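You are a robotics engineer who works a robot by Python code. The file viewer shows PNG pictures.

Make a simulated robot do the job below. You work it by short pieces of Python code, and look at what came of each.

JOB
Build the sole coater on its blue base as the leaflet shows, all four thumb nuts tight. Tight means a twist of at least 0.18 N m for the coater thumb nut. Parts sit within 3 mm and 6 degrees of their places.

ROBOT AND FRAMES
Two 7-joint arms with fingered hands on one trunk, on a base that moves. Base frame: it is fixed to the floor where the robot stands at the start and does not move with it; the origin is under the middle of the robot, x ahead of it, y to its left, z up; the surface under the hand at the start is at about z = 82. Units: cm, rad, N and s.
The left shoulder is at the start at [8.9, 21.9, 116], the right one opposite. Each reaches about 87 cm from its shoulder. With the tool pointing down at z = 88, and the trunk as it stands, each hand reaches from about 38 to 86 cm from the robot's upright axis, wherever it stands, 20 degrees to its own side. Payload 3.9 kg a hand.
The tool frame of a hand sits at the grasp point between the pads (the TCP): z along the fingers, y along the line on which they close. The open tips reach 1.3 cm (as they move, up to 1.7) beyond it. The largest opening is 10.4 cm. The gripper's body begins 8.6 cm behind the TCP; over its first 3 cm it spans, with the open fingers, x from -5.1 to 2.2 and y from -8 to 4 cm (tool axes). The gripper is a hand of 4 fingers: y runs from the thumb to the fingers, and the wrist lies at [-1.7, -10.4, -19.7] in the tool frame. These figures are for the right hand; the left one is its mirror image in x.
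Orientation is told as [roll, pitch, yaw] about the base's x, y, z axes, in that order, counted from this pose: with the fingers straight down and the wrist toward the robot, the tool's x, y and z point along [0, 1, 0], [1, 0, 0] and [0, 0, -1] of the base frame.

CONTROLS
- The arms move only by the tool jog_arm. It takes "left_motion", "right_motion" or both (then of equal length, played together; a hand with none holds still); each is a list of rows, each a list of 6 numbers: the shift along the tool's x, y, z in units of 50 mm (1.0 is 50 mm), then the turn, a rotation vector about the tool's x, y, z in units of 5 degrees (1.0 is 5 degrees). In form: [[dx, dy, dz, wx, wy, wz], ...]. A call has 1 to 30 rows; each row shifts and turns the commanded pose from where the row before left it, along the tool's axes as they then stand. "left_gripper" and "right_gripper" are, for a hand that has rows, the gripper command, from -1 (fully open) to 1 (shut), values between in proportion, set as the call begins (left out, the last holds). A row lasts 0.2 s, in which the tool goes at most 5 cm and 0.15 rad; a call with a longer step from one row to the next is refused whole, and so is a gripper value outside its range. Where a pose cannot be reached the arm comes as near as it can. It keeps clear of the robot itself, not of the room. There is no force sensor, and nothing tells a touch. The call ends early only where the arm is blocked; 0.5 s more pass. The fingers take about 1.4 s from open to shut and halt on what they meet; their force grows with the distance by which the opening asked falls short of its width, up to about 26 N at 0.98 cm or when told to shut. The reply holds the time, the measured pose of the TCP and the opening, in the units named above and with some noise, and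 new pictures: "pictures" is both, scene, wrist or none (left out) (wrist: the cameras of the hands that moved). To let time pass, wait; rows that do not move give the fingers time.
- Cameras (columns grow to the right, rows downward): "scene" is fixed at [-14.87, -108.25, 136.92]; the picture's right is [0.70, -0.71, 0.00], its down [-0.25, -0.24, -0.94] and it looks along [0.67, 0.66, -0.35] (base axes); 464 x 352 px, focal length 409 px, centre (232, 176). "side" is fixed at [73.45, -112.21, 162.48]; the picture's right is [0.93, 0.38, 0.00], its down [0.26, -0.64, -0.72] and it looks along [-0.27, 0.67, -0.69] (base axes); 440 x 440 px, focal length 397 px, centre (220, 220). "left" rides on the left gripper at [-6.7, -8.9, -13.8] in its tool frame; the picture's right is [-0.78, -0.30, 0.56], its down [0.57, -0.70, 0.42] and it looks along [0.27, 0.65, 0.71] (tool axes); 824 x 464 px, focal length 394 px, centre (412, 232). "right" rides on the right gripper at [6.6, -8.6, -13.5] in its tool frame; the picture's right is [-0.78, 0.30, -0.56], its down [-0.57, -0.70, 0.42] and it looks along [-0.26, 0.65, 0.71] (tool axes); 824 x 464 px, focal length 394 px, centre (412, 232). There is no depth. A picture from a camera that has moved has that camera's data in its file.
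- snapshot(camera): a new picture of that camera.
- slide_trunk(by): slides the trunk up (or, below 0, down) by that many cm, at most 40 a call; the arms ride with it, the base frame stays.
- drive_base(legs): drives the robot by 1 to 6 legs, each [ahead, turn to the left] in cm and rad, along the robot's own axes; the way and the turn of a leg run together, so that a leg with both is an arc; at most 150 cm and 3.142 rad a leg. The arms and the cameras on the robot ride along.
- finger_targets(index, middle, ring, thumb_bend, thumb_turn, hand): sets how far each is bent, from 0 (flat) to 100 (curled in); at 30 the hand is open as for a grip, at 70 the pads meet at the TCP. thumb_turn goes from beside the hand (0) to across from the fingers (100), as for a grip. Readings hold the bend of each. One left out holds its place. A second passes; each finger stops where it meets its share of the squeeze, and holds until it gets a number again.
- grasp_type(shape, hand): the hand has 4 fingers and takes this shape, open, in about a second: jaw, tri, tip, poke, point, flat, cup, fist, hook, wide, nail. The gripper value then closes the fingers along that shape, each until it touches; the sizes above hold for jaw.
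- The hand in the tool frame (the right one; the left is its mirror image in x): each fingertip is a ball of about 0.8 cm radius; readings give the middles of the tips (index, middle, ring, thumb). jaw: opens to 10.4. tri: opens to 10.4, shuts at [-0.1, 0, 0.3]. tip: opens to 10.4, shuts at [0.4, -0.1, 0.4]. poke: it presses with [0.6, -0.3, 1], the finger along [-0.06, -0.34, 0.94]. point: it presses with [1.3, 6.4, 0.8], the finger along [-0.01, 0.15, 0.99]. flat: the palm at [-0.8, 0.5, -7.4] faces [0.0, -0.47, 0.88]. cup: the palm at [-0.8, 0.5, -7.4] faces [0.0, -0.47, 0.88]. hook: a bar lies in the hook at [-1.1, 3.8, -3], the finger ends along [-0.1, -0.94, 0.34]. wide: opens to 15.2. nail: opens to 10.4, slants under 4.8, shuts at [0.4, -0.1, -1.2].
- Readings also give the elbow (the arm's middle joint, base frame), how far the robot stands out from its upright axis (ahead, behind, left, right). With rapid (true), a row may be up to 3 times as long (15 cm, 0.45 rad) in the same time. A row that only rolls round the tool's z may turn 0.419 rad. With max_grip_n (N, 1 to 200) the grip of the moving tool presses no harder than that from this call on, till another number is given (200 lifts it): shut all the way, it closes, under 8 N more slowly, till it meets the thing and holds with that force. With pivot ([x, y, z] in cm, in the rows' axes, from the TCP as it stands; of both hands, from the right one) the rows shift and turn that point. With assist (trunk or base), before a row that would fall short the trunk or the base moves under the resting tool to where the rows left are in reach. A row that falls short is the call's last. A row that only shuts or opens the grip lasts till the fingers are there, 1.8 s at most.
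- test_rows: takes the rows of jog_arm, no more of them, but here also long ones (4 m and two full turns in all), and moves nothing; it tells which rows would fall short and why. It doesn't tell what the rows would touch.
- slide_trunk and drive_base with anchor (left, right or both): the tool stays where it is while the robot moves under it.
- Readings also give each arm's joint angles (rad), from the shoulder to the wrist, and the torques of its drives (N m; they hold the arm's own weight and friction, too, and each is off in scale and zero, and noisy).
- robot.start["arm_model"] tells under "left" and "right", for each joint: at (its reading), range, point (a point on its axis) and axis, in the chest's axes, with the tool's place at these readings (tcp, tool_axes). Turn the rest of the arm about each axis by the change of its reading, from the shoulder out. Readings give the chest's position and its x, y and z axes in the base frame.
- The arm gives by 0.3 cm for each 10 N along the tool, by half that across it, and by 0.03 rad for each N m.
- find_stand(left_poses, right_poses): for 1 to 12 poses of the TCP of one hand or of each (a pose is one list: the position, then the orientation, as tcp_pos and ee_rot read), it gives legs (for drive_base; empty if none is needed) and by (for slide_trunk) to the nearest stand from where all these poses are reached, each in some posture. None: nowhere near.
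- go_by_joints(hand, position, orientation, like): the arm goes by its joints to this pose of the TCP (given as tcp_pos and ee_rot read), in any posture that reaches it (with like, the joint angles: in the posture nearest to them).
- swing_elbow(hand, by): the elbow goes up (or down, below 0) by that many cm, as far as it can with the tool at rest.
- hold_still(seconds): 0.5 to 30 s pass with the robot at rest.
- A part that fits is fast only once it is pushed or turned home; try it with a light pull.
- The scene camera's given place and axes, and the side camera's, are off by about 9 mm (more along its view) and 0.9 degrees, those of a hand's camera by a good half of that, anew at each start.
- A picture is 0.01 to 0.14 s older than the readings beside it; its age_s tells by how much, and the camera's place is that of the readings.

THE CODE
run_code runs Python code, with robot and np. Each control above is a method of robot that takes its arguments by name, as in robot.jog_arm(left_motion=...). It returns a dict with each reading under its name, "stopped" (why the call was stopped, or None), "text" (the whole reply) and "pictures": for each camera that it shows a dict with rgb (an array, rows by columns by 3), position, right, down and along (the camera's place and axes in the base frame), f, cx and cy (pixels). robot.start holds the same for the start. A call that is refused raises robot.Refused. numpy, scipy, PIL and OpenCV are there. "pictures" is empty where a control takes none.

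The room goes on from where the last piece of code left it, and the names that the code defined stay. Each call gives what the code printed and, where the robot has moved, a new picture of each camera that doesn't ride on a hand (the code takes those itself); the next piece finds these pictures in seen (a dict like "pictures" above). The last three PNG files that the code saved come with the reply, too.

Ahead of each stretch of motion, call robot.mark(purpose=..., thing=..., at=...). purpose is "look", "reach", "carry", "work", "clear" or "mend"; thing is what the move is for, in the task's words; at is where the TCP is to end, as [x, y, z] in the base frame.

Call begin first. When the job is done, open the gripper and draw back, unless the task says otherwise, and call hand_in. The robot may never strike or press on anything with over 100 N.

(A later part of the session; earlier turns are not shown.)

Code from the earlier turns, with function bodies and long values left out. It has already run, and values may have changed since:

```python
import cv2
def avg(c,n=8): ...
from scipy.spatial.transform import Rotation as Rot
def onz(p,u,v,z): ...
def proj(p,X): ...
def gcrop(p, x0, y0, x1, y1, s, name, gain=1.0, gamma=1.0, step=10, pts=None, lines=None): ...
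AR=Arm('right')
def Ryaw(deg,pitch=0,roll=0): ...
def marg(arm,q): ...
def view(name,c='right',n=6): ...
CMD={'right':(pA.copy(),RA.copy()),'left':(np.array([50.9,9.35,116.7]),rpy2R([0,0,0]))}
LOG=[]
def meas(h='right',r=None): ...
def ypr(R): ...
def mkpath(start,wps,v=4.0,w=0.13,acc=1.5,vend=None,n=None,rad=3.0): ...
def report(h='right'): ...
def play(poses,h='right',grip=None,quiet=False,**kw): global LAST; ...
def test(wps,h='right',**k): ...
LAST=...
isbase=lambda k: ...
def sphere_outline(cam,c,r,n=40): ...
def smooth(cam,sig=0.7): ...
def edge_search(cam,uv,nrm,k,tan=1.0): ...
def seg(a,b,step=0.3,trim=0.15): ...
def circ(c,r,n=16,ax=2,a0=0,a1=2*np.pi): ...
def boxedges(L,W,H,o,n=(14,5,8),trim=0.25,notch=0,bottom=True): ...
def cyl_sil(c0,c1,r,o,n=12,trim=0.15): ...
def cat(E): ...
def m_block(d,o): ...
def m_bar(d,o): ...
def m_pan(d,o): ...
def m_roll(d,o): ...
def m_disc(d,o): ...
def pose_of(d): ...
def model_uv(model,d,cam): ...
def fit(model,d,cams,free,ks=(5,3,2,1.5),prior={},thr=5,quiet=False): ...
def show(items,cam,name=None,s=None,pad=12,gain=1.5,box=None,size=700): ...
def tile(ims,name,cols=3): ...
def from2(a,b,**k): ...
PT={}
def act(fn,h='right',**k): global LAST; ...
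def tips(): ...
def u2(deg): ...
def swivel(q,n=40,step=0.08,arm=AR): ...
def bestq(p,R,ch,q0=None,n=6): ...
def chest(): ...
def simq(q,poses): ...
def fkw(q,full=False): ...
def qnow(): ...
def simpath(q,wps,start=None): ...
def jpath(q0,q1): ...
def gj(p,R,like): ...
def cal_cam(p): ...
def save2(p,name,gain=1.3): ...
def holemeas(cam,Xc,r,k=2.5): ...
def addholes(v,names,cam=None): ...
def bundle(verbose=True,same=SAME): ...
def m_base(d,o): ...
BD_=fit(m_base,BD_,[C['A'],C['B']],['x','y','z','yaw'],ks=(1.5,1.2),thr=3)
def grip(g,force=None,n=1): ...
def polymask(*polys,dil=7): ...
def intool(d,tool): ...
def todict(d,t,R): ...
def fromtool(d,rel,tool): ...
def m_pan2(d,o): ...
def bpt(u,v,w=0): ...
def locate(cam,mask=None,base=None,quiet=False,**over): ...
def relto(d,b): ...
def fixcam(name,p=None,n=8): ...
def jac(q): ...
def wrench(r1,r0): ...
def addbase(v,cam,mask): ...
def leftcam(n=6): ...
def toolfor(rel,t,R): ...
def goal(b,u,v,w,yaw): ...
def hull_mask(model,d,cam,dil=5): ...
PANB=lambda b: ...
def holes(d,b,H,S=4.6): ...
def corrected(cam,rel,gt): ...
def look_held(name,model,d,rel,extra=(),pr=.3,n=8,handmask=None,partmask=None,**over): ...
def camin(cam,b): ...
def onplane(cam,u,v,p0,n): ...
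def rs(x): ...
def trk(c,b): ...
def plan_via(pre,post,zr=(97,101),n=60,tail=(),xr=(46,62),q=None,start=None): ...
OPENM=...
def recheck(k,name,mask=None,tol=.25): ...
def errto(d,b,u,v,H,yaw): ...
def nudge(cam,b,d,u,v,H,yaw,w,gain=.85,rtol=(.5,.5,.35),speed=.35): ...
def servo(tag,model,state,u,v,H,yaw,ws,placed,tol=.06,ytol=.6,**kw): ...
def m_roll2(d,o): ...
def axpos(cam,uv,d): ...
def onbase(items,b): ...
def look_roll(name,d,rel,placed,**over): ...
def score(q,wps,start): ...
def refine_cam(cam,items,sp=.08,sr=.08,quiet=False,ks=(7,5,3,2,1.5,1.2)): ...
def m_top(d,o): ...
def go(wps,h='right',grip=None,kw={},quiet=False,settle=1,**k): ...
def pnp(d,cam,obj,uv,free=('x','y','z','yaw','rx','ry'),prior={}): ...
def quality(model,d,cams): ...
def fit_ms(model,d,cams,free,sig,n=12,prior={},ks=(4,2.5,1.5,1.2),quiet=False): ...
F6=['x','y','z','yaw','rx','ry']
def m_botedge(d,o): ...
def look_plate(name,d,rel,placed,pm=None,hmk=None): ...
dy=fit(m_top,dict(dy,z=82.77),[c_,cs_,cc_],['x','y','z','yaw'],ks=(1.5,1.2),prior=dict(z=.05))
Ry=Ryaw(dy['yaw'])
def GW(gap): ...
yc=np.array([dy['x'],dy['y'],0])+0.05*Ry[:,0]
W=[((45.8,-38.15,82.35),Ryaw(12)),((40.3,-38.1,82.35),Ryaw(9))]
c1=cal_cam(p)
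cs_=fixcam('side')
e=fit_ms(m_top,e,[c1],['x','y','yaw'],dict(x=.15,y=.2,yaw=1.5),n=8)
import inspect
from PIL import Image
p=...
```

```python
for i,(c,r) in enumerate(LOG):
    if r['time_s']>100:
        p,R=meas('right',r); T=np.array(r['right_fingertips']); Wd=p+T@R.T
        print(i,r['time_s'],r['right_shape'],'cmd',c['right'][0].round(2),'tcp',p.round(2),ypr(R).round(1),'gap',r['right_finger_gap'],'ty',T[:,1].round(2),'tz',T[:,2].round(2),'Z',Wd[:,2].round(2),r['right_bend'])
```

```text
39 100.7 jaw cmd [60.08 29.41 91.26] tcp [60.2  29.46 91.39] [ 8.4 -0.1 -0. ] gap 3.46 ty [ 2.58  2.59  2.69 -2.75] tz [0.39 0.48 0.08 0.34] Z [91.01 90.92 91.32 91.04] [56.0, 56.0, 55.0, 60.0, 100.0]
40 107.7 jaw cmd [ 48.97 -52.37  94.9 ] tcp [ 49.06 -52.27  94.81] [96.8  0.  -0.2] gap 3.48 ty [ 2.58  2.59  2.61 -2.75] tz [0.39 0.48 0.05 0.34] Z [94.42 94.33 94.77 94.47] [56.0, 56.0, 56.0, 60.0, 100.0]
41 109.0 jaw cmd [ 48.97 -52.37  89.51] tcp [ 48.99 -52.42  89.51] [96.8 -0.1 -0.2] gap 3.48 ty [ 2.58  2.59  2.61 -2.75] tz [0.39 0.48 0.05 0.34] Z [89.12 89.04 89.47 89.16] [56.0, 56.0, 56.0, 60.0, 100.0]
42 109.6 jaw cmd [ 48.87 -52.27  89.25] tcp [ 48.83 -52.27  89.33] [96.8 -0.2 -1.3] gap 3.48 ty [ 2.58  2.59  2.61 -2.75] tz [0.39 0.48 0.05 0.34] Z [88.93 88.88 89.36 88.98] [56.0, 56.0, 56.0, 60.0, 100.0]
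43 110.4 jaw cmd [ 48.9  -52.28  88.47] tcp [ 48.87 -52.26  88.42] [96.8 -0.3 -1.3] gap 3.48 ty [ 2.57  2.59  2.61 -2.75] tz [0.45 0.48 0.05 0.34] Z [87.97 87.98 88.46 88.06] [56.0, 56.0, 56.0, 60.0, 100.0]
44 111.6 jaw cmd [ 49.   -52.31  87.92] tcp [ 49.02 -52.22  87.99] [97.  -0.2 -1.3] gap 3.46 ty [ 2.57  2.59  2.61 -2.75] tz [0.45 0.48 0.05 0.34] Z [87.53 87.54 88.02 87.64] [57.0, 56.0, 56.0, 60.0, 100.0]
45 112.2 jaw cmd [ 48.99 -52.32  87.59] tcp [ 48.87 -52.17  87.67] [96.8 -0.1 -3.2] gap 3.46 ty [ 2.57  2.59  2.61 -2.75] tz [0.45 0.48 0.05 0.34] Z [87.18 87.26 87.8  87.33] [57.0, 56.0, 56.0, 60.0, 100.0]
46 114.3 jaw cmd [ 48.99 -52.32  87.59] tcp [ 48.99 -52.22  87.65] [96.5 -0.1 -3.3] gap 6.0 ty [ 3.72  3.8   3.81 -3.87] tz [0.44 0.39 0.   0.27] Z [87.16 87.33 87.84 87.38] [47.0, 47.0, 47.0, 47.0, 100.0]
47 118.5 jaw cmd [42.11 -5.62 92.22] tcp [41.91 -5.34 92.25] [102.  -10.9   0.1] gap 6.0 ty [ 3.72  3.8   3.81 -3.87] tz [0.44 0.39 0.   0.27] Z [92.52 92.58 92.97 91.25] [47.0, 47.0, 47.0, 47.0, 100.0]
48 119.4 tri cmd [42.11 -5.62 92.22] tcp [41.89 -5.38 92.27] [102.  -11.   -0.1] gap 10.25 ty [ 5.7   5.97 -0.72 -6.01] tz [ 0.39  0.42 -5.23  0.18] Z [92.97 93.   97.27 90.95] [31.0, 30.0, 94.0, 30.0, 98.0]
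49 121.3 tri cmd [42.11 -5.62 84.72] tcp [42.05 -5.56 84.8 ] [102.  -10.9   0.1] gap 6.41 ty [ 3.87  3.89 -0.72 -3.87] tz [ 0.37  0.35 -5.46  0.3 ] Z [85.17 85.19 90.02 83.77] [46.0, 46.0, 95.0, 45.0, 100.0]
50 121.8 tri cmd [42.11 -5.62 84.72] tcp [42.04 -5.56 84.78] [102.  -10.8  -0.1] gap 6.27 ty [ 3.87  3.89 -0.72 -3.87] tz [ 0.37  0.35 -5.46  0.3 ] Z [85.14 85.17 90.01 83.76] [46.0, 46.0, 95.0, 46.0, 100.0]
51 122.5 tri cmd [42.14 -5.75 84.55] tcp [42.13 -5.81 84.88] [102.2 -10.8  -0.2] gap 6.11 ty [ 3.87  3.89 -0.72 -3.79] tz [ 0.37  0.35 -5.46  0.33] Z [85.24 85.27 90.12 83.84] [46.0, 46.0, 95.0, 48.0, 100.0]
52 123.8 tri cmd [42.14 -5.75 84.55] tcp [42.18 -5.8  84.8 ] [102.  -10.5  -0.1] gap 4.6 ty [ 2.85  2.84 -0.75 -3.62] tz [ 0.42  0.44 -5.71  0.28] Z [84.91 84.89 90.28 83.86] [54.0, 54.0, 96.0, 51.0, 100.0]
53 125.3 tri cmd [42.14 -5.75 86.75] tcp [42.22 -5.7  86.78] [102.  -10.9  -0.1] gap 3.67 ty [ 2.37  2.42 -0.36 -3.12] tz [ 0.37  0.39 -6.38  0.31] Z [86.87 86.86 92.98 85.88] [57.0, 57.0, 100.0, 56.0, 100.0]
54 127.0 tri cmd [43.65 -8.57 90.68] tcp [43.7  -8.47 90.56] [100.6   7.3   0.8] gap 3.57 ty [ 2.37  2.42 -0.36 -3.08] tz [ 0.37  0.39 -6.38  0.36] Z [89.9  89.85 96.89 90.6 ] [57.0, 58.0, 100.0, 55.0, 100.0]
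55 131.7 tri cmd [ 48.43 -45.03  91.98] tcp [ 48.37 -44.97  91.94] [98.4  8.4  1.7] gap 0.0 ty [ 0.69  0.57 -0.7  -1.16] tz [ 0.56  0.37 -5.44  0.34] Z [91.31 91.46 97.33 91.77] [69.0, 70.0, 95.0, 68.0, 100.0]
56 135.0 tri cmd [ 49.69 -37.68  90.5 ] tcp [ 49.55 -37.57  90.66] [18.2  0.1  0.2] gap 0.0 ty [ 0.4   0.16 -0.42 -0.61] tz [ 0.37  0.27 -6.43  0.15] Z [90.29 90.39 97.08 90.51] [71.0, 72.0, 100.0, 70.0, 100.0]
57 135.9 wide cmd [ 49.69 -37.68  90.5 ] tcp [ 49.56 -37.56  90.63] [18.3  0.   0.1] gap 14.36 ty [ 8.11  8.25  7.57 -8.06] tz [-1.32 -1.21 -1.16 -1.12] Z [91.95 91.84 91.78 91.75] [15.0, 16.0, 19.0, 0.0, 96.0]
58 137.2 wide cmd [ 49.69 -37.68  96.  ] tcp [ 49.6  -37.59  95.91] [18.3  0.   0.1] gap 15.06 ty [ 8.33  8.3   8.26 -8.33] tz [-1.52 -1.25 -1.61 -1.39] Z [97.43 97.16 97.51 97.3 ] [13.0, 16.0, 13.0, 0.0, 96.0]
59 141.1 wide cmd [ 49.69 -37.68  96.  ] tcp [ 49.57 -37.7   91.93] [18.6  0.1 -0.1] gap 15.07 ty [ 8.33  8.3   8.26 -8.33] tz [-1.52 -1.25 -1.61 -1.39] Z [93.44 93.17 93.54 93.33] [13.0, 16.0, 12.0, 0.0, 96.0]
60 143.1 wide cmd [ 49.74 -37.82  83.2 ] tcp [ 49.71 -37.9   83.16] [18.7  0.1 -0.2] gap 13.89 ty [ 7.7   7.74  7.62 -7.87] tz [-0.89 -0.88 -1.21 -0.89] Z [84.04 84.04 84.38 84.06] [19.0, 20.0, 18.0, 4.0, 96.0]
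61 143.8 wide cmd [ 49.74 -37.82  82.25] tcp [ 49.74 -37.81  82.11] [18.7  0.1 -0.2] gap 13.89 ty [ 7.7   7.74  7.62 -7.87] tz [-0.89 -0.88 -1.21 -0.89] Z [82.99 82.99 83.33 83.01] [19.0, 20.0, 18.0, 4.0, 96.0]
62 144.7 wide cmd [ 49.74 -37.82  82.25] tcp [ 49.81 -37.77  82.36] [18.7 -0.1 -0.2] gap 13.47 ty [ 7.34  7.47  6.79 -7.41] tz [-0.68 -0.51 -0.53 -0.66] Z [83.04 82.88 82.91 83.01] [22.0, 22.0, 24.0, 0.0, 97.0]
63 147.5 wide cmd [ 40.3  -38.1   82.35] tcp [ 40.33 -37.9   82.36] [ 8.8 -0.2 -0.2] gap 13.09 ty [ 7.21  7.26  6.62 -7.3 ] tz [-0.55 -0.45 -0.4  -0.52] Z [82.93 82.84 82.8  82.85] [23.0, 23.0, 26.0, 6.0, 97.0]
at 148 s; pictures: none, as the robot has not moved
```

```python
print(AR.rng.round(2))
PT['y1']=(m_top,dict(e))
P1=np.array([e['x'],e['y'],0]); yw=e['yaw']-90
pl=bpt(0,-6.6,7.5)
for zr in (91.5,93):
  for dx in (0,3,6):
    wps=[(CMD['right'][0]+[0,0,3.5],Ryaw(9)),(P1+[dx,0,zr],Ryaw(-35)),(P1+[0,0,zr-3],Ryaw(yw)),(P1+[0,0,83.2],Ryaw(yw))]
    s,q1=simpath(qnow(),wps,CMD['right']); print(zr,dx,s)
    s,q2=simpath(q1,[(P1+[0,0,99],Ryaw(yw)),(pl+[0,0,8],Ryaw(-83)),(pl,Ryaw(-83))]); print('   ',s)
for q in swivel(q1)[::2]: print(q.round(2),round(marg(AR,q),2),fkw(q,True)[2][3].round())
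print()
for q in swivel(qnow())[::3]: print(q.round(2),round(marg(AR,q),2),fkw(q,True)[2][3].round())
```

```text
[[-1.15  2.97]
 [-0.4   2.57]
 [-2.57  2.57]
 [ 0.03  2.51]
 [-2.86  2.86]
 [-2.01  2.01]
 [-3.    3.  ]]
91.5 0 err 0.002 marg 0.03 q2max 0.25 q6max -1.25 end [-0.14 -0.37  0.42  2.14 -0.82 -1.48  0.96] elb [  9. -11.  93.]
    err 0.000 marg 0.04 q2max 0.35 q6max -1.52 end [ 0.35  0.27  0.88  1.6  -0.54 -1.56  0.72] elb [ 26. -27.  96.]
91.5 3 err 0.000 marg 0.06 q2max 0.25 q6max -1.25 end [-0.3  -0.08  0.21  2.16 -0.62 -1.66  1.19] elb [  5. -20.  92.]
    err 0.000 marg 0.03 q2max 0.37 q6max -1.57 end [ 0.32  0.29  0.84  1.6  -0.51 -1.57  0.75] elb [ 25. -27.  96.]
91.5 6 err 0.000 marg 0.10 q2max 0.25 q6max -1.25 end [-0.31 -0.06  0.2   2.16 -0.61 -1.66  1.2 ] elb [  5. -20.  92.]
    err 0.000 marg 0.03 q2max 0.37 q6max -1.57 end [ 0.32  0.29  0.84  1.6  -0.51 -1.57  0.75] elb [ 25. -27.  96.]
93 0 err 0.020 marg 0.03 q2max 0.25 q6max -1.24 end [-0.14 -0.37  0.42  2.14 -0.82 -1.48  0.96] elb [  9. -11.  93.]
    err 0.000 marg 0.04 q2max 0.35 q6max -1.52 end [ 0.35  0.27  0.88  1.6  -0.54 -1.56  0.72] elb [ 26. -27.  96.]
93 3 err 0.000 marg 0.04 q2max 0.25 q6max -1.24 end [-0.32 -0.03  0.19  2.17 -0.59 -1.68  1.22] elb [  5. -21.  92.]
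    err 0.000 marg 0.03 q2max 0.37 q6max -1.57 end [ 0.32  0.29  0.84  1.6  -0.51 -1.57  0.75] elb [ 25. -27.  96.]
93 6 err 0.000 marg 0.09 q2max 0.25 q6max -1.24 end [-0.32 -0.02  0.18  2.17 -0.58 -1.68  1.23] elb [  5. -21.  92.]
    err 0.000 marg 0.03 q2max 0.37 q6max -1.57 end [ 0.32  0.29  0.84  1.6  -0.51 -1.57  0.75] elb [ 25. -27.  96.]
[-0.17 -0.34  0.39  2.14 -0.8  -1.51  0.98] 0.06 [  8. -12.  93.]
[-0.22 -0.25  0.33  2.15 -0.74 -1.56  1.05] 0.15 [  7. -15.  93.]
[-0.27 -0.16  0.26  2.16 -0.68 -1.61  1.12] 0.24 [  6. -17.  92.]
[-0.31 -0.07  0.21  2.16 -0.61 -1.66  1.19] 0.33 [  5. -20.  92.]
[-0.34  0.03  0.16  2.17 -0.54 -1.7   1.27] 0.3 [  5. -23.  93.]
[-0.37  0.13  0.11  2.18 -0.47 -1.74  1.35] 0.27 [  4. -26.  93.]
[-0.4   0.22  0.07  2.2  -0.4  -1.77  1.43] 0.24 [  4. -28.  94.]
[-0.42  0.32  0.04  2.21 -0.32 -1.8   1.52] 0.21 [  4. -31.  95.]
[-0.44  0.42  0.01  2.22 -0.24 -1.82  1.61] 0.19 [  4. -33.  96.]
[-0.46  0.52 -0.02  2.24 -0.16 -1.83  1.7 ] 0.18 [  4. -36.  97.]
[-0.48  0.62 -0.05  2.25 -0.08 -1.83  1.78] 0.17 [  4. -38.  99.]
[-0.49  0.72 -0.08  2.26 -0.   -1.83  1.87] 0.18 [  5. -40. 101.]
[-0.51  0.82 -0.1   2.28  0.08 -1.82  1.96] 0.19 [  5. -42. 103.]
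[-0.52  0.92 -0.12  2.29  0.16 -1.8   2.05] 0.2 [  6. -44. 105.]
[-0.53  1.02 -0.15  2.31  0.23 -1.78  2.14] 0.21 [  7. -46. 107.]
[-0.53  1.13 -0.17  2.32  0.31 -1.75  2.22] 0.19 [  8. -47. 109.]
[-0.54  1.24 -0.19  2.33  0.38 -1.71  2.31] 0.18 [ 10. -48. 112.]
[-0.53  1.34 -0.22  2.34  0.45 -1.66  2.39] 0.17 [ 11. -49. 114.]
[-0.52  1.45 -0.26  2.35  0.51 -1.61  2.47] 0.16 [ 13. -49. 117.]
[-0.5   1.55 -0.31  2.36  0.57 -1.56  2.54] 0.15 [ 15. -49. 119.]
[-0.45  1.65 -0.37  2.37  0.61 -1.5   2.6 ] 0.14 [ 16. -49. 122.]
[-0.37  1.72 -0.47  2.38  0.64 -1.46  2.65] 0.13 [ 17. -49. 123.]
[-0.28  1.77 -0.58  2.39  0.66 -1.43  2.68] 0.12 [ 18. -48. 124.]
[-0.17  1.8  -0.69  2.4   0.67 -1.41  2.71] 0.11 [ 19. -48. 125.]

[ 0.06 -0.35  1.    2.3   0.29 -1.65 -0.91] 0.05 [ 13. -12.  93.]
[-0.08 -0.29  0.87  2.31  0.36 -1.6  -0.8 ] 0.11 [ 10. -14.  92.]
[-0.21 -0.21  0.76  2.31  0.43 -1.53 -0.69] 0.19 [  7. -17.  92.]
[-0.34 -0.11  0.66  2.32  0.5  -1.46 -0.58] 0.2 [  4. -20.  93.]
[-0.45 -0.    0.57  2.32  0.57 -1.37 -0.47] 0.19 [  1. -24.  94.]
[-0.55  0.13  0.5   2.32  0.62 -1.28 -0.36] 0.19 [ -1. -27.  95.]
[-0.65  0.26  0.44  2.33  0.67 -1.17 -0.24] 0.19 [ -3. -31.  98.]
[-0.73  0.41  0.39  2.32  0.7  -1.06 -0.13] 0.19 [ -4. -35. 100.]
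[-0.81  0.56  0.35  2.32  0.72 -0.94 -0.01] 0.19 [ -5. -38. 104.]
[-0.88  0.7   0.32  2.32  0.73 -0.83  0.12] 0.2 [ -5. -41. 107.]
[-0.95  0.84  0.29  2.31  0.7  -0.71  0.25] 0.2 [ -4. -44. 111.]
[-1.02  0.98  0.28  2.3   0.66 -0.61  0.4 ] 0.13 [ -3. -45. 114.]
[-1.09  1.09  0.27  2.28  0.58 -0.51  0.56] 0.07 [ -1. -47. 117.]
at 148 s; pictures: none, as the robot has not moved
```

```python
wps=[(CMD['right'][0]+[0,0,4.5],Ryaw(9),2.5),(P1+[5,1,93],Ryaw(-35)),(P1+[0,0,88.5],Ryaw(yw))]
test(wps+[(P1+[0,0,83.2],Ryaw(yw))])
test(wps+[(P1+[0,0,83.2],Ryaw(yw)),(P1+[0,0,99],Ryaw(yw)),(pl+[0,0,8],Ryaw(-83)),(pl,Ryaw(-83))])
print(simpath(qnow(),wps,CMD['right'])[0])
# clearance of fingertips to posts/studs/tray along the path
po=mkpath(CMD['right'],wps)
obs=[(bpt(u,v),83.58+h) for u,v,h in [(5,6.6,6.6),(-5,6.6,6.6),(8.7,2.3,11.8),(-8.7,2.3,11.8)]]
T=np.array([[1.4,7.7,-.9],[-1.1,7.7,-.9],[-3.5,7.6,-1.2],[0,-7.9,-.9],[-3.5,8.7,-3.5],[1.4,8.7,-3.5]])
for p,R in po:
    Wd=p+T@R.T
    dm=min(np.hypot(np.linalg.norm(w_[:2]-o[:2]),max(0,w_[2]-h)) for w_ in Wd for o,h in obs)
    print(p.round(1),ypr(R)[0].round(),'clear',round(dm-1.6,1))
```

```text
every row is in reach
right fingertips at the last pose, as now bent (base frame): [[43.0, -44.9, 83.7], [40.5, -45.4, 83.6], [38.0, -45.1, 83.6], [39.3, -30.8, 83.7]]
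every row is in reach
right fingertips at the last pose, as now bent (base frame): [[52.5, -65.9, 91.6], [50.1, -66.3, 91.5], [47.6, -65.9, 91.5], [49.4, -51.7, 91.6]]
err 0.000 marg 0.06 q2max 0.26 q6max -1.24 end [-0.25  0.01  0.21  2.27 -0.58 -1.83  1.14] elb [  7. -22.  92.]
[ 40.3 -38.1  83.8] 9.0 clear 5.0
[ 40.3 -38.1  86. ] 9.0 clear 5.0
[ 40.7 -38.   87.4] 5.0 clear 4.5
[ 41.6 -37.8  88.4] -2.0 clear 3.7
[ 42.4 -37.7  89.4] -9.0 clear 3.4
[ 43.2 -37.5  90.4] -16.0 clear 3.3
[ 44.1 -37.4  91.4] -23.0 clear 3.3
[ 44.9 -37.2  92.4] -31.0 clear 3.6
[ 45.1 -37.2  92.6] -38.0 clear 3.7
[ 44.4 -37.3  92. ] -45.0 clear 3.3
[ 43.6 -37.5  91.3] -52.0 clear 1.5
[ 42.8 -37.6  90.6] -59.0 clear 0.1
[ 42.  -37.8  89.9] -66.0 clear -0.2
[ 41.2 -37.9  89.2] -73.0 clear -0.0
[ 40.7 -38.   88.7] -78.0 clear -0.4
[ 40.4 -38.1  88.5] -81.0 clear -0.4
at 148 s; pictures: scene, side
```

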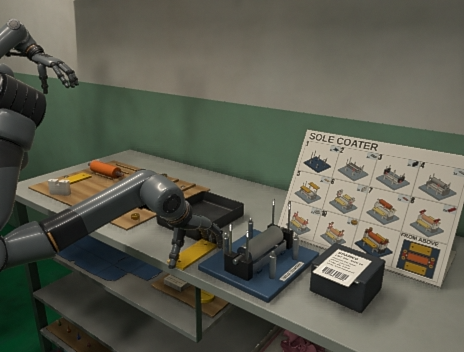

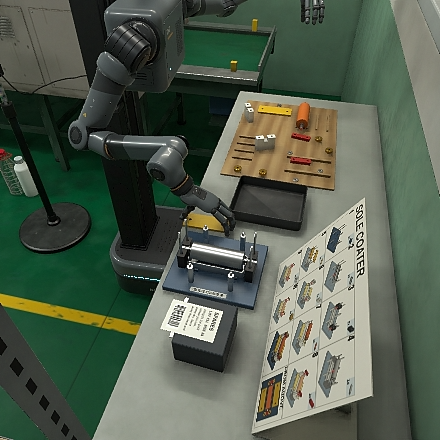

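```python
robot.mark(purpose='mend',thing='yellow plate (grip it across its width after it slipped)',at=[e['x'],e['y'],83.2])
wps=[(CMD['right'][0]+[0,0,5],Ryaw(9),2.5),(P1+[5,1,93],Ryaw(-35)),(P1+[0,0,92.5],Ryaw(yw))]
po=mkpath(CMD['right'],wps)
play([CMD['right']]*2+po+[po[-1]],grip=GW(13.9),max_grip_n=200)
act('grasp_type',shape='tri',hand='right'); report(); print(tips())
p=view('y1c',n=6); c=cal_cam(p)
show([(m_top,e)],c,'a.png',box=(0,0,824,464),s=1,gain=1.5)
```

```text
t=156.5 right tcp [ 40.47 -38.18  92.42] ypr [-81.   -0.1   0.2] err [ 0.03 -0.09 -0.08] rerr [-0.09 -0.19 -0.31] gap 13.86 stop None q [-0.21  0.13  0.2   2.34 -0.51 -1.99  1.14] ch 120.74
t=157.4 right tcp [ 40.46 -38.18  92.43] ypr [-81.   -0.1   0.2] err [ 0.02 -0.09 -0.07] rerr [-0.09 -0.19 -0.25] gap 10.1 stop None q [-0.21  0.13  0.2   2.34 -0.51 -1.99  1.14] ch 120.74
[[ 1.19  6.08  0.2 ]
 [-1.08  5.98  0.41]
 [-3.05 -0.61 -5.05]
 [-0.01 -5.96  0.14]]
at 157 s; pictures: scene, side, a.png
```

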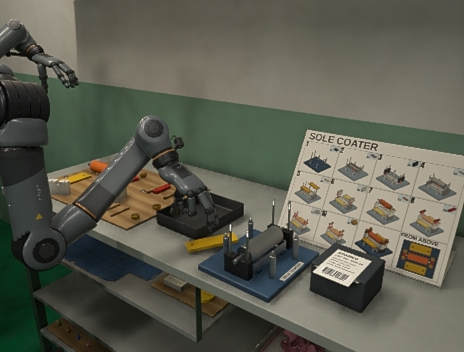

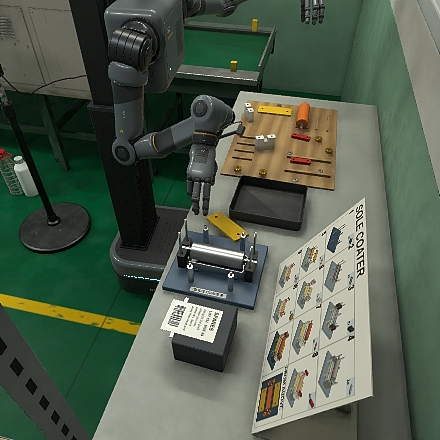

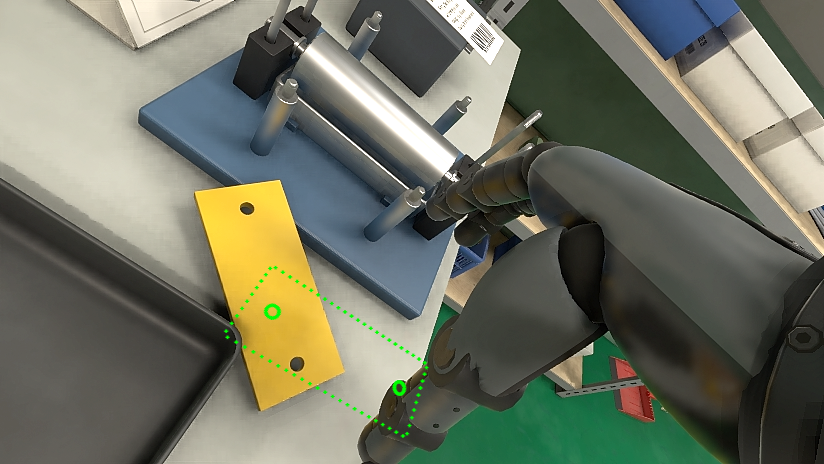

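```python
gcrop(c,170,160,370,425,4,'a.png',1.2,1.0,20)
cs=[(194,191),(281,180),(344,372),(259,408)]
X=np.array([onz(c,u,v,82.75) for u,v in cs]); print(X.round(2)); print([np.linalg.norm(X[i]-X[(i+1)%4]).round(2) for i in range(4)])
sc=fixcam('side'); gcrop(sc,180,190,280,270,9,'b.png',1.2,1.0,10)
lc=leftcam(4); gcrop(lc,540,0,680,80,7,'c.png',1.6,1.0,20)
```

```text
[[ 54.04 -39.92  82.75]
 [ 51.29 -45.12  82.75]
 [ 39.44 -37.25  82.75]
 [ 42.42 -32.69  82.75]]
[np.float64(5.88), np.float64(14.22), np.float64(5.45), np.float64(13.69)]
at 157 s; pictures: a.png, b.png, c.png
```

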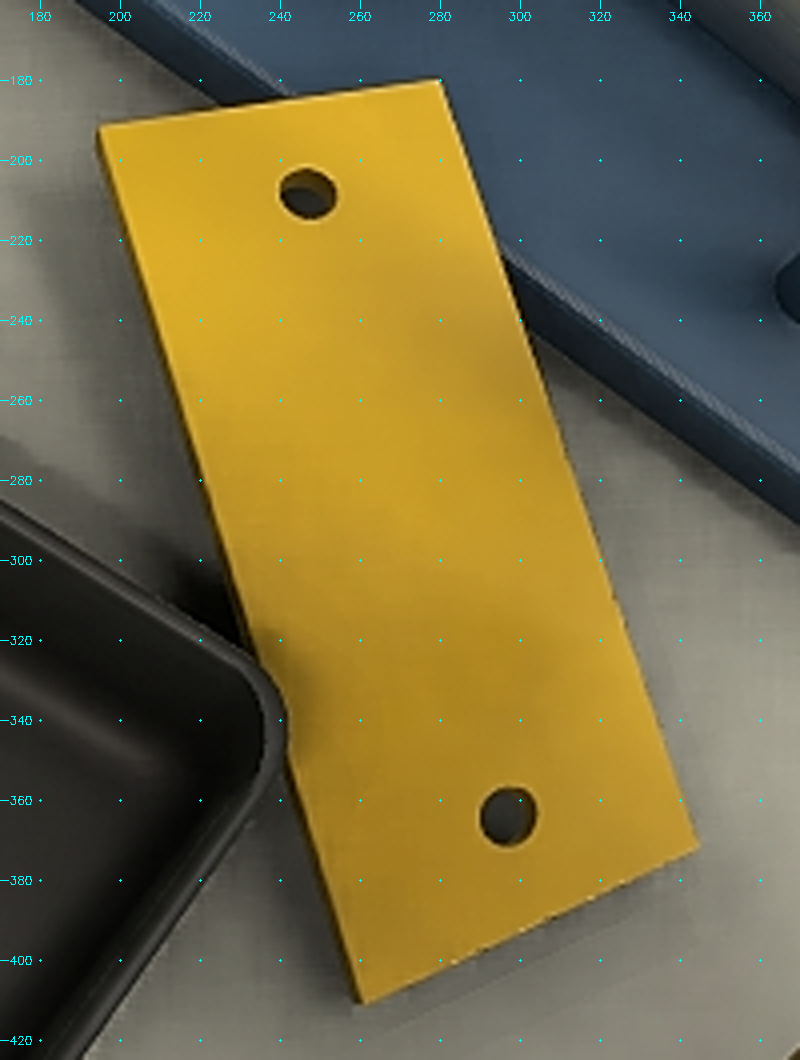

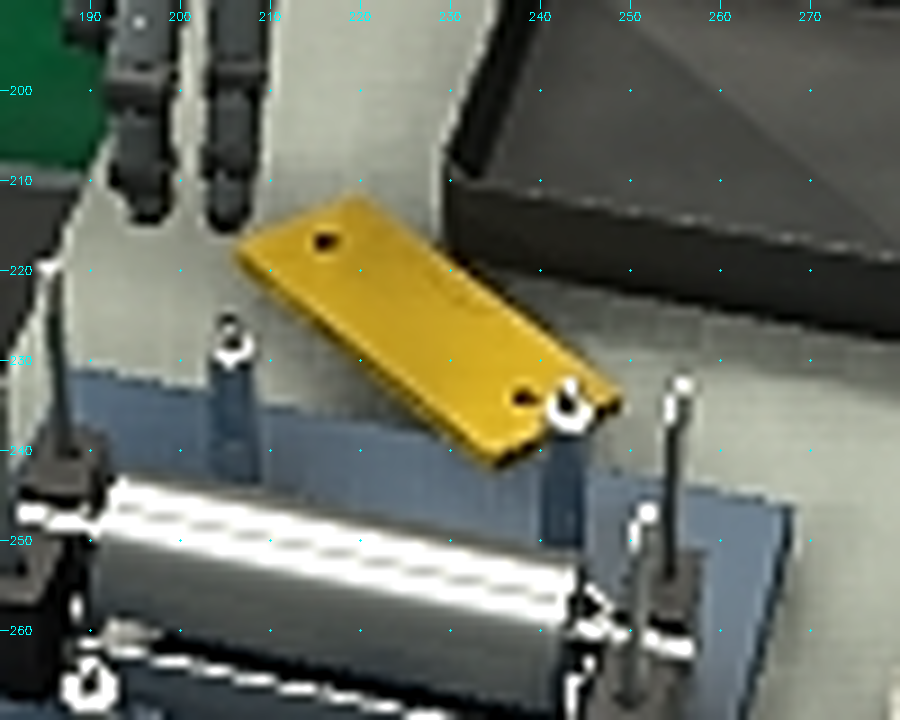

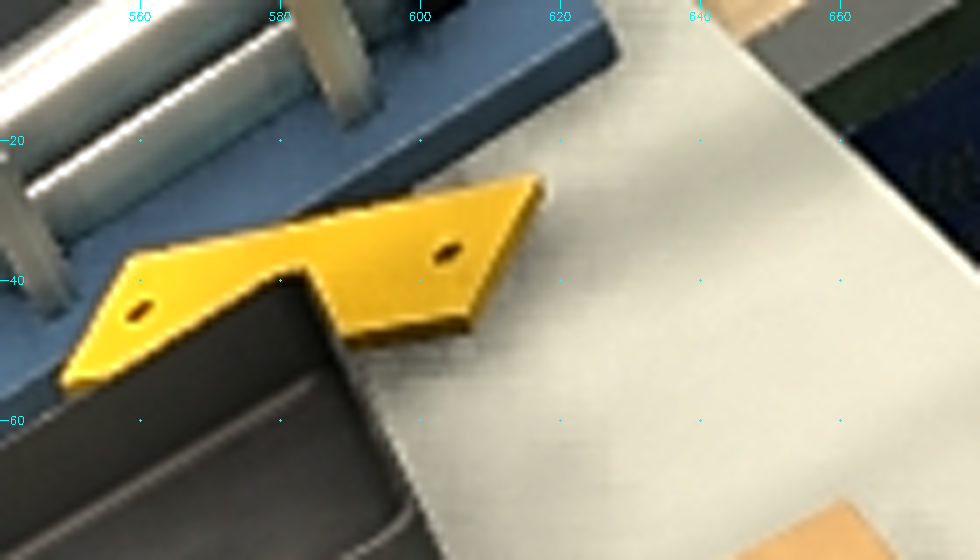

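```python
e2=dict(e,x=46.5,y=-38.4,z=83.7,yaw=-32,rx=-3,ry=-7)
mk=np.zeros(c['rgb'].shape[:2],np.uint8); cv2.circle(mk,(232,335),22,1,-1); c['mask']=mk
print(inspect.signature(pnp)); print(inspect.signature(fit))
obj=np.array([[6.6,2.6,0],[6.6,-2.6,0],[-6.6,-2.6,0],[-6.6,2.6,0],[5,0,0],[-5,0,0]],float)
uv=np.array([(194.5,191.5),(280.5,180),(344.7,372),(260.5,410.7),(247,208.5),(297,364)],float)
from scipy.optimize import least_squares
def rs_(x):
    R=Rot.from_euler('xyz',x[3:],degrees=True).as_matrix(); return (proj(c,x[:3]+obj@R.T)-uv).ravel()
s=least_squares(rs_,[46.5,-38.4,83.7,0,-7,-32]); print(s.x.round(2),np.abs(s.fun).max())
e2.update(x=s.x[0],y=s.x[1],z=s.x[2],rx=s.x[3],ry=s.x[4],yaw=s.x[5])
e2=fit(m_top,e2,[c],F6,ks=(2.5,1.5,1.2))
t_,R_=pose_of(e2); print((t_+obj@R_.T).round(2)); print((t_+(obj-[0,0,.75])@R_.T).round(2))
b=locate(c,polymask(OPENM)|hull_mask(m_bar,e2,c),lugs=0)
show([(m_top,e2),(m_base,b)],c,'a.png',box=(100,0,560,430),s=2,gain=1.2)
for uvv in [(240,343),(232,327),(233,360),(100,238),(0,180),(160,464)]: print(uvv,onz(c,*uvv,86).round(2),onz(c,*uvv,85.5).round(2))
```

```text
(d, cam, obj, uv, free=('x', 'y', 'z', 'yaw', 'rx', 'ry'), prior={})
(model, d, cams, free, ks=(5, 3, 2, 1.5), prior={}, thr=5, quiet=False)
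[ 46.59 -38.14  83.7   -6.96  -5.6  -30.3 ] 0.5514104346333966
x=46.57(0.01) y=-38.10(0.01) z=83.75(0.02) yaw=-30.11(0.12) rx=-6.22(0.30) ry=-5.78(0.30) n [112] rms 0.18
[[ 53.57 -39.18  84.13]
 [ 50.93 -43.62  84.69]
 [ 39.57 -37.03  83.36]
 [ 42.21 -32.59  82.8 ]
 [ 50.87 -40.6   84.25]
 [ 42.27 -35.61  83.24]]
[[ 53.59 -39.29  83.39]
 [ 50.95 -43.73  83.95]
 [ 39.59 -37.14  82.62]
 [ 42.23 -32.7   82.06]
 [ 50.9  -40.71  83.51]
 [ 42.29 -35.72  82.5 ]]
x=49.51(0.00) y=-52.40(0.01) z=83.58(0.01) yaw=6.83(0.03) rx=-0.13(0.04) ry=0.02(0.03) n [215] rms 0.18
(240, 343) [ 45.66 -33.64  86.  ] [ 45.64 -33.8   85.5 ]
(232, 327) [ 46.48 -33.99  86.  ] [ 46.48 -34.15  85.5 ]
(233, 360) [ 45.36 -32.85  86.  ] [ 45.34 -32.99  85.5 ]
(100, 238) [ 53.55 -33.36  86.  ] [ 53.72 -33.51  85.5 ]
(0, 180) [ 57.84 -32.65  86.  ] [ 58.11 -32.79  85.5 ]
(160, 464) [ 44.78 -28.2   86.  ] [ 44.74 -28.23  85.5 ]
at 157 s; pictures: a.png
```

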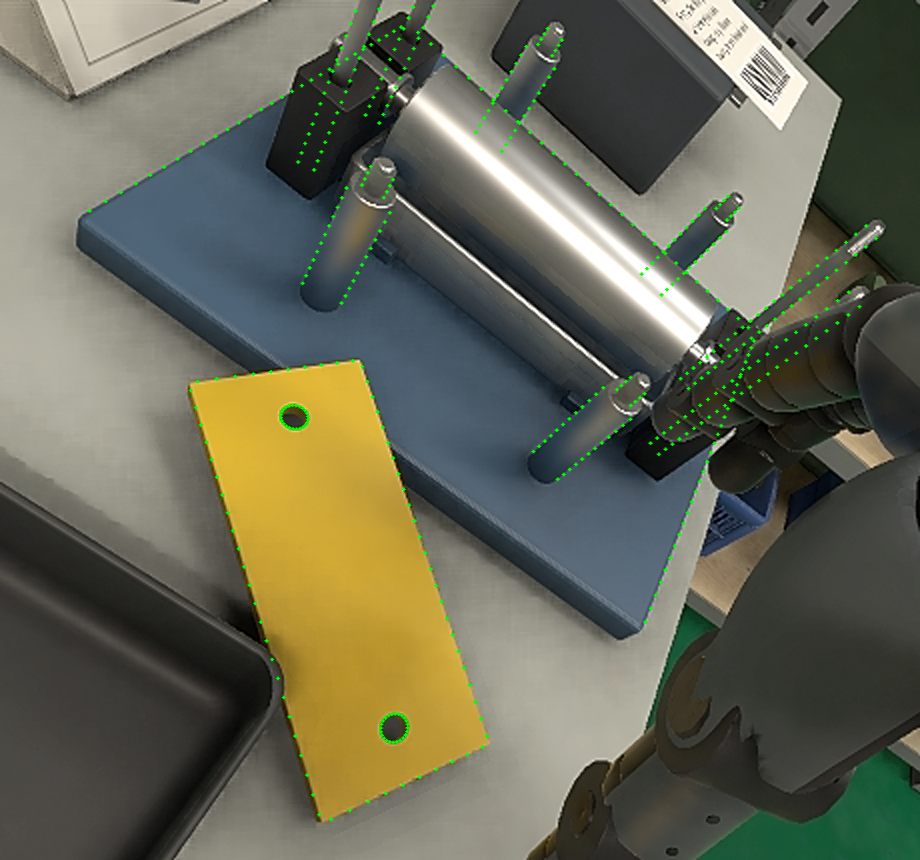

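```python
g=c['rgb'].astype(float).mean(2); pts=[]
for x in range(10,200,15):
    y0=int(180+x*(327-180)/232); col=g[y0-12:y0+12,x]; d_=np.diff(col); i=np.argmin(d_); w_=-np.minimum(d_[i-1:i+2],0); yy=y0-12+1+i+(w_@[-1,0,1])/w_.sum()
    pts.append(onz(c,x+.5,yy,86))
pts=np.array(pts); k_=np.polyfit(pts[:,0],pts[:,1],1); print(pts[::3].round(2),k_,np.polyval(k_,[46,48,50]))
print(BD_)
t_,R_=pose_of(e2)
def clear(s,lean,mo=.25,dz=-.1):
    Rt=R_@Rot.from_euler('x',lean,degrees=True).as_matrix()@Ryaw(-90)
    p=t_+R_@[s,0,-.375+dz]-Rt[:,2]*.35
    y=3.4+mo
    th=[np.array([0,-y-np.tan(np.radians(20))*h,.3-h]) for h in np.linspace(0,3.5,8)]
    Wd=np.array([p+Rt@x for x in th]); dy=(np.polyval(k_,Wd[:,0])-Wd[:,1])*.993; dd=np.hypot(dy,np.maximum(0,Wd[:,2]-86))-np.linspace(.8,1.1,8)
    out=[dd.min(),Wd[0,2]-82]
    for x in (1.0,-1.1):
        w_=p+Rt@[x,y,.4]; tb,Rb=pose_of(BD_); l=Rb.T@(w_-tb); out+= [np.hypot(max(0,l[1]-BD_['W']/2),max(0,l[2]))-.8, (R_.T@(w_-t_))[2]+.375]
    out.append((R_.T@(Wd[0]-t_))[2]+.375)
    return np.round(out,2),p,Rt
for s in (0,.5,1,1.5,2):
    for lean in (0,2,4): print(s,lean,clear(s,lean)[0])
```

```text
[[ 57.49 -32.79  86.  ]
 [ 55.52 -33.02  86.  ]
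 [ 53.43 -33.27  86.  ]
 [ 51.22 -33.54  86.  ]
 [ 48.87 -33.82  86.  ]] [  0.121 -39.743] [-34.174 -33.932 -33.69 ]
{'x': 49.49, 'y': -52.42, 'z': 83.58, 'yaw': 6.92, 'sdx': 8.7, 'sdy': 2.3, 'sh': 11.8, 'pdx': 5, 'pdy': 6.6, 'ph': 6.6, 'ps': 5.5, 'hx': 11.48, 'hy': 9.99, 'sr': 0.295, 'pr': 0.7, 'nr': 0.35, 'lx': 5, 'ly': 3.25, 'lh': 0.65, 'll': 1.5, 'lw': 0.4}
Traceback (most recent call last):
  File "code105", line 20, in <module>
    for lean in (0,2,4): print(s,lean,clear(s,lean)[0])
                                      ~~~~~^^^^^^^^
  File "code105", line 16, in clear
    w_=p+Rt@[x,y,.4]; tb,Rb=pose_of(BD_); l=Rb.T@(w_-tb); out+= [np.hypot(max(0,l[1]-BD_['W']/2),max(0,l[2]))-.8, (R_.T@(w_-t_))[2]+.375]
                                                                                     ~~~^^^^^
KeyError: 'W'
at 157 s; pictures: none, as the robot has not moved
```

```python
def clear(s,lean,mo=.25,dz=-.05,off=0,dyaw=0):
    Rt=R_@Rot.from_euler('x',lean,degrees=True).as_matrix()@Ryaw(-90+dyaw)
    p=t_+R_@[s,off,-.375+dz]-Rt[:,2]*.35
    y=3.4+mo
    th=[np.array([0,-y-np.tan(np.radians(20))*h,.3-h]) for h in np.linspace(0,3.5,8)]
    Wd=np.array([p+Rt@x for x in th]); dy=(np.polyval(k_,Wd[:,0])-Wd[:,1])*.993; dd=np.hypot(dy,np.maximum(0,Wd[:,2]-86))-np.linspace(.8,1.1,8)
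    out=[dd.min(),Wd[0,2]-82,(R_.T@(Wd[0]-t_))[2]+.375]
    for x in (1.0,-1.1):
        w_=p+Rt@[x,y,.4]; tb,Rb=pose_of(BD_); l=Rb.T@(w_-tb); out+= [np.hypot(max(0,l[1]-10),max(0,l[2]))-.8, (R_.T@(w_-t_))[2]+.375]
    return np.round(out,2),p,Rt
print('thumb-tray, thumb h, thumb rel | index-base, rel | middle-base, rel')
for s in (-1,0,.5,1,1.5,2):
    for lean in (0,2,4): print(s,lean,clear(s,lean)[0])
```

```text
thumb-tray, thumb h, thumb rel | index-base, rel | middle-base, rel
-1 0 [-0.83  0.88  0.    0.82 -0.1   2.08 -0.1 ]
-1 2 [-0.86  1.01  0.13  0.8  -0.23  2.06 -0.23]
-1 4 [-0.88  1.13  0.25  0.79 -0.35  2.05 -0.35]
0 0 [-0.95  0.98  0.    0.24 -0.1   1.48 -0.1 ]
0 2 [-0.97  1.11  0.13  0.21 -0.23  1.46 -0.23]
0 4 [-0.88  1.23  0.25  0.19 -0.35  1.45 -0.35]
0.5 0 [-0.91  1.03  0.   -0.04 -0.1   1.18 -0.1 ]
0.5 2 [-0.84  1.16  0.13 -0.08 -0.23  1.16 -0.23]
0.5 4 [-0.7   1.28  0.25 -0.11 -0.35  1.15 -0.35]
1 0 [-0.63  1.08  0.   -0.29 -0.1   0.88 -0.1 ]
1 2 [-0.53  1.21  0.13 -0.36 -0.23  0.86 -0.23]
1 4 [-0.41  1.34  0.25 -0.4  -0.35  0.85 -0.35]
1.5 0 [-0.4   1.13  0.   -0.44 -0.1   0.59 -0.1 ]
1.5 2 [-0.23  1.26  0.13 -0.56 -0.23  0.57 -0.23]
1.5 4 [-0.12  1.39  0.25 -0.67 -0.35  0.55 -0.35]
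2 0 [-0.12  1.18  0.   -0.41 -0.1   0.3  -0.1 ]
2 2 [ 0.04  1.31  0.13 -0.53 -0.23  0.27 -0.23]
2 4 [ 0.18  1.44  0.25 -0.66 -0.35  0.25 -0.35]
at 157 s; pictures: none, as the robot has not moved
```

```python
def clear2(s,lx,ly,yt=5.1,yf=2.15,mt=.25,dz=-.05,sl=3,T=None):
    Rt=R_@Rot.from_euler('xy',[lx,ly],degrees=True).as_matrix()@Ryaw(-90)
    T=np.array([[.9,yf,.4],[-1.1,yf,.42],[0,-yt,.25]]) if T is None else T
    mid=((T[0]+T[1])/2+T[2])/2; half=((T[0,1]+T[1,1])/2-T[2,1])/2
    p=t_+R_@[s,(3.4+mt)-half,-.375+dz]-Rt@mid
    th=[T[2]+[0,-np.tan(np.radians(sl))*h,-h] for h in np.linspace(0,3.5,8)]
    Wd=np.array([p+Rt@x for x in th]); dy=(np.polyval(k_,Wd[:,0])-Wd[:,1])*.993; dd=np.hypot(dy,np.maximum(0,Wd[:,2]-86))-np.linspace(.8,1.1,8)
    out=[dd.min(),Wd[0,2]-82,(R_.T@(Wd[0]-t_))[2]+.375]
    for x in T[:2]:
        w_=p+Rt@x; tb,Rb=pose_of(BD_); l=Rb.T@(w_-tb); out+= [np.hypot(max(0,l[1]-10),max(0,l[2]))-.8, (R_.T@(w_-t_))[2]+.375]
    return np.round(out,2),p,Rt
for s in (0,.3,.6,1):
    for lx,ly in ((0,0),(1.5,0),(1.5,5),(1.5,8)): print(s,lx,ly,clear2(s,lx,ly)[0])
o,pg,Rg=clear2(.3,1.5,5); print(pg,ypr(Rg))
wps=[(pg-Rg[:,2]*8+[-1,0,0],Rg),(pg,Rg)]
s_,q1=simpath(qnow(),wps,CMD['right']); print(s_)
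test(wps+[(pg+[0,0,12],Ryaw(-110)),(pl+[0,0,8],Ryaw(-83)),(pl,Ryaw(-83))])
print(simpath(q1,[(pg+[0,0,14],Ryaw(-110)),(pl+[0,0,8],Ryaw(-83)),(pl,Ryaw(-83))])[0])
```

```text
0 0 0 [-0.44  1.02  0.03  0.3  -0.12  1.48 -0.14]
0 1.5 0 [-0.39  1.11  0.12  0.28 -0.21  1.47 -0.23]
0 1.5 5 [-0.22  1.11  0.12  0.27 -0.3   1.49 -0.14]
0 1.5 8 [-0.12  1.1   0.12  0.28 -0.35  1.5  -0.09]
0.3 0 0 [-0.26  1.05  0.03  0.13 -0.12  1.3  -0.14]
0.3 1.5 0 [-0.21  1.14  0.12  0.1  -0.21  1.29 -0.23]
0.3 1.5 5 [-0.04  1.14  0.12  0.1  -0.3   1.31 -0.14]
0.3 1.5 8 [ 0.06  1.13  0.12  0.1  -0.35  1.32 -0.09]
0.6 0 0 [-0.08  1.08  0.03 -0.04 -0.12  1.12 -0.14]
0.6 1.5 0 [-0.03  1.17  0.12 -0.07 -0.21  1.11 -0.23]
0.6 1.5 5 [ 0.14  1.17  0.12 -0.08 -0.3   1.13 -0.14]
0.6 1.5 8 [ 0.24  1.16  0.12 -0.08 -0.35  1.14 -0.09]
1 0 0 [ 0.15  1.12  0.03 -0.25 -0.12  0.88 -0.14]
1 1.5 0 [ 0.22  1.21  0.12 -0.29 -0.21  0.87 -0.23]
1 1.5 5 [ 0.39  1.21  0.12 -0.32 -0.3   0.89 -0.14]
1 1.5 8 [ 0.49  1.2   0.12 -0.32 -0.35  0.91 -0.09]
[ 46.155 -39.558  83.804] [-120.717   -4.693    0.812]
err 0.000 marg 0.03 q2max 0.06 q6max -1.84 end [ 0.3  -0.2   0.63  1.67 -1.07 -1.84  1.57] elb [ 21. -14.  94.]
every row is in reach
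right fingertips at the last pose, as now bent (base frame): [[52.2, -64.8, 90.9], [49.9, -65.1, 90.7], [47.2, -58.8, 96.2], [49.5, -53.0, 91.0]]
err 0.000 marg 0.03 q2max 0.30 q6max -1.52 end [ 0.41  0.23  0.95  1.59 -0.62 -1.52  0.66] elb [ 27. -25.  96.]
at 157 s; pictures: scene, side
```

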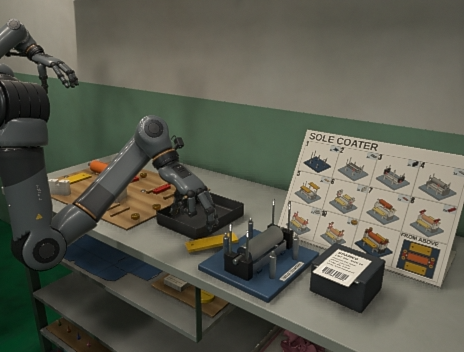

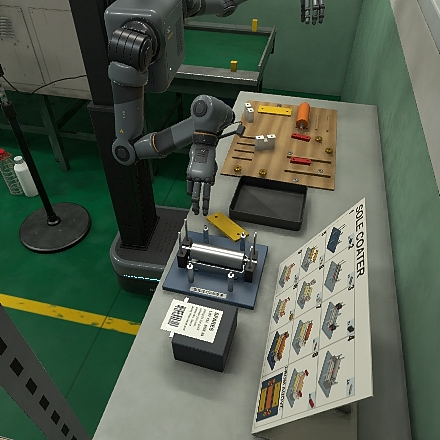

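```python
act('finger_targets',index=59,middle=59,thumb_bend=37,hand='right'); print(tips().tolist(),LAST['right_bend'],LAST['right_finger_gap'])
T=tips()[[0,1,3]]
o,pg,Rg=clear2(.35,1.5,5,T=T,mt=((T[0,1]+T[1,1])/2-T[2,1])/2-3.4); print(o,pg,ypr(Rg))
robot.mark(purpose='mend',thing='yellow plate (grip it across its width after it slipped)',at=pg.tolist())
go([(pg+[-1.5,.5,7],Ryaw(-112)),(pg-Rg[:,2]*3.2,Rg)],v=3,w=.11)
p=view('y1d',n=6); c=cal_cam(p)
show([(m_top,e2)],c,'a.png',box=(150,50,650,464),s=2,gain=1.3)
```

```text
[[1.03, 3.18, 0.74], [-1.13, 2.22, 0.39], [-2.96, -0.65, -5.36], [0.17, -5.21, 0.34]] [49.0, 59.0, 95.0, 36.0, 98.0] 6.92
[-0.21  1.15  0.16 -0.62 -0.54  1.48  0.03] [ 46.207 -39.35   83.914] [-120.717   -4.693    0.812]
t=160.7 right tcp [ 46.39 -39.09  87.06] ypr [-120.9   -4.9    1. ] err [ 0.09  0.01 -0.04] rerr [-0.28 -0.02 -0.16] gap 5.95 stop None q [ 0.25 -0.08  0.48  1.73 -0.97 -2.01  1.58] ch 120.72
at 161 s; pictures: scene, side, a.png
```

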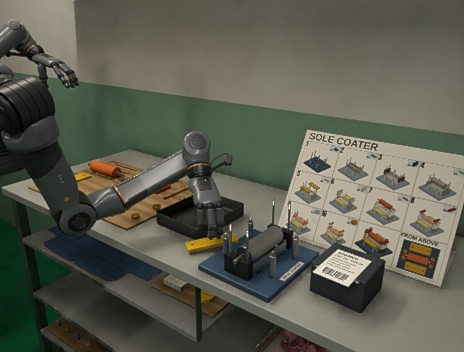

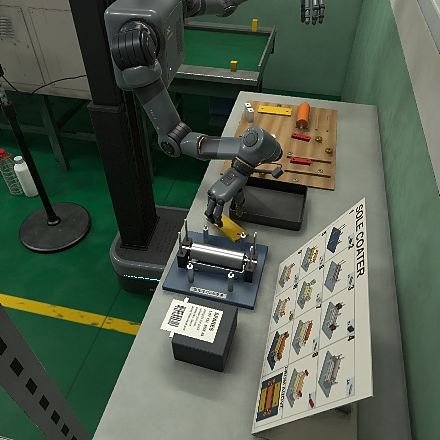

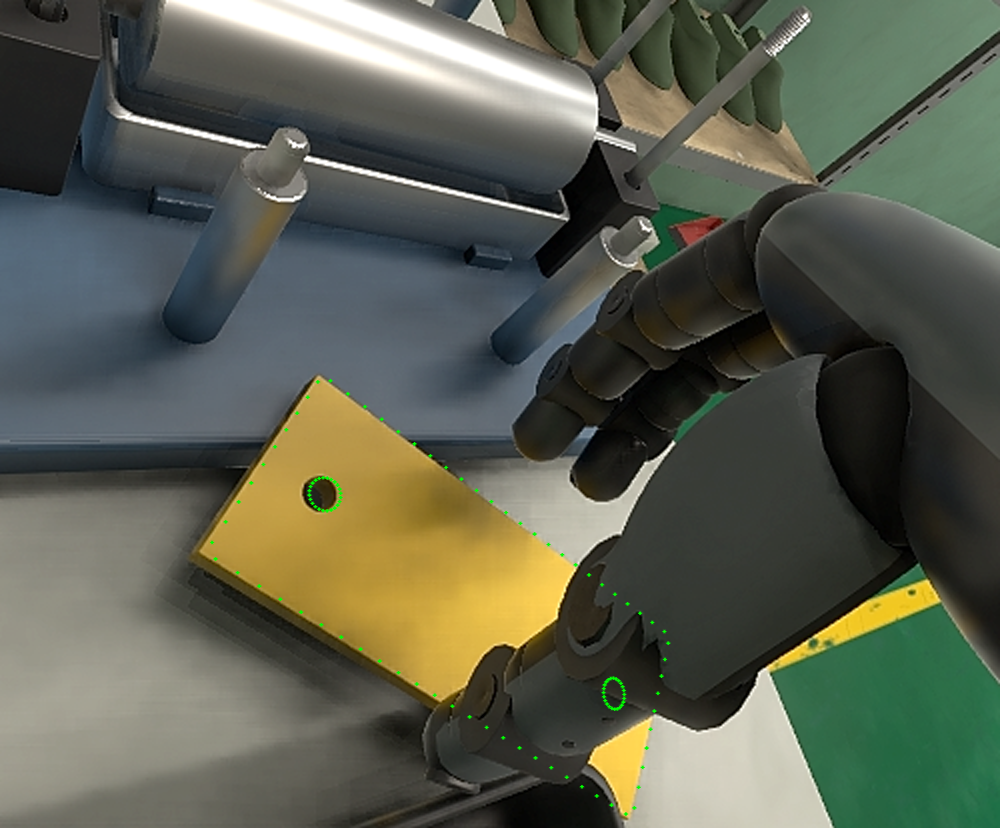

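```python
print(tips().tolist(),LAST['right_bend'])
mk=np.zeros(c['rgb'].shape[:2],np.uint8); cv2.fillPoly(mk,[np.array([(355,395),(395,360),(425,315),(470,300),(560,300),(560,464),(355,464)])],1); c['mask']=mk
e3=fit(m_top,e2,[c],['x','y','yaw'],ks=(4,2.5,1.5,1.2))
t_,R_=pose_of(e3); T=tips()[[0,1,3]]
for s in (0,.2,.35,.5):
  for ly in (0,3,5):
    o,pg,Rg=clear2(s,1,ly,T=T,mt=((T[0,1]+T[1,1])/2-T[2,1])/2-3.4,dz=0); print(s,ly,o,pg.round(2),ypr(Rg).round(1))
tp=c['tool'][0]+tips()@c['tool'][1].T
gcrop(c,340,230,500,464,4,'a.png',2.2,.8,20,pts=proj(c,tp))
```

```text
[[0.84, 2.2, 0.36], [-1.13, 2.22, 0.39], [-2.96, -0.65, -5.36], [0.17, -5.21, 0.34]] [59.0, 59.0, 95.0, 36.0, 98.0]
x=46.69(0.01) y=-38.10(0.01) yaw=-30.15(0.11) n [59] rms 0.24
0 0 [-0.38  1.07  0.08  0.3  -0.07  1.44 -0.1 ] [ 45.92 -39.39  83.86] [-120.7   -5.2    5.8]
0 3 [-0.28  1.06  0.07  0.29 -0.11  1.45 -0.04] [ 45.93 -39.4   83.87] [-120.7   -5.2    2.8]
0 5 [-0.21  1.06  0.07  0.28 -0.14  1.46  0.  ] [ 45.94 -39.4   83.87] [-120.8   -5.2    0.8]
0.2 0 [-0.26  1.09  0.08  0.19 -0.07  1.32 -0.1 ] [ 46.09 -39.49  83.88] [-120.7   -5.2    5.8]
0.2 3 [-0.16  1.08  0.07  0.17 -0.11  1.33 -0.04] [ 46.11 -39.5   83.89] [-120.7   -5.2    2.8]
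0.2 5 [-0.09  1.08  0.07  0.17 -0.14  1.34  0.  ] [ 46.12 -39.5   83.89] [-120.8   -5.2    0.8]
0.35 0 [-0.17  1.11  0.08  0.1  -0.07  1.23 -0.1 ] [ 46.22 -39.56  83.9 ] [-120.7   -5.2    5.8]
0.35 3 [-0.07  1.1   0.07  0.09 -0.11  1.24 -0.04] [ 46.23 -39.57  83.9 ] [-120.7   -5.2    2.8]
0.35 5 [-0.    1.09  0.07  0.08 -0.14  1.25  0.  ] [ 46.24 -39.58  83.9 ] [-120.8   -5.2    0.8]
0.5 0 [-0.08  1.12  0.08  0.02 -0.07  1.14 -0.1 ] [ 46.35 -39.64  83.91] [-120.7   -5.2    5.8]
0.5 3 [ 0.02  1.11  0.07  0.01 -0.11  1.15 -0.04] [ 46.36 -39.65  83.92] [-120.7   -5.2    2.8]
0.5 5 [ 0.09  1.11  0.07 -0.   -0.14  1.16  0.  ] [ 46.37 -39.65  83.92] [-120.8   -5.2    0.8]
at 161 s; pictures: a.png
```

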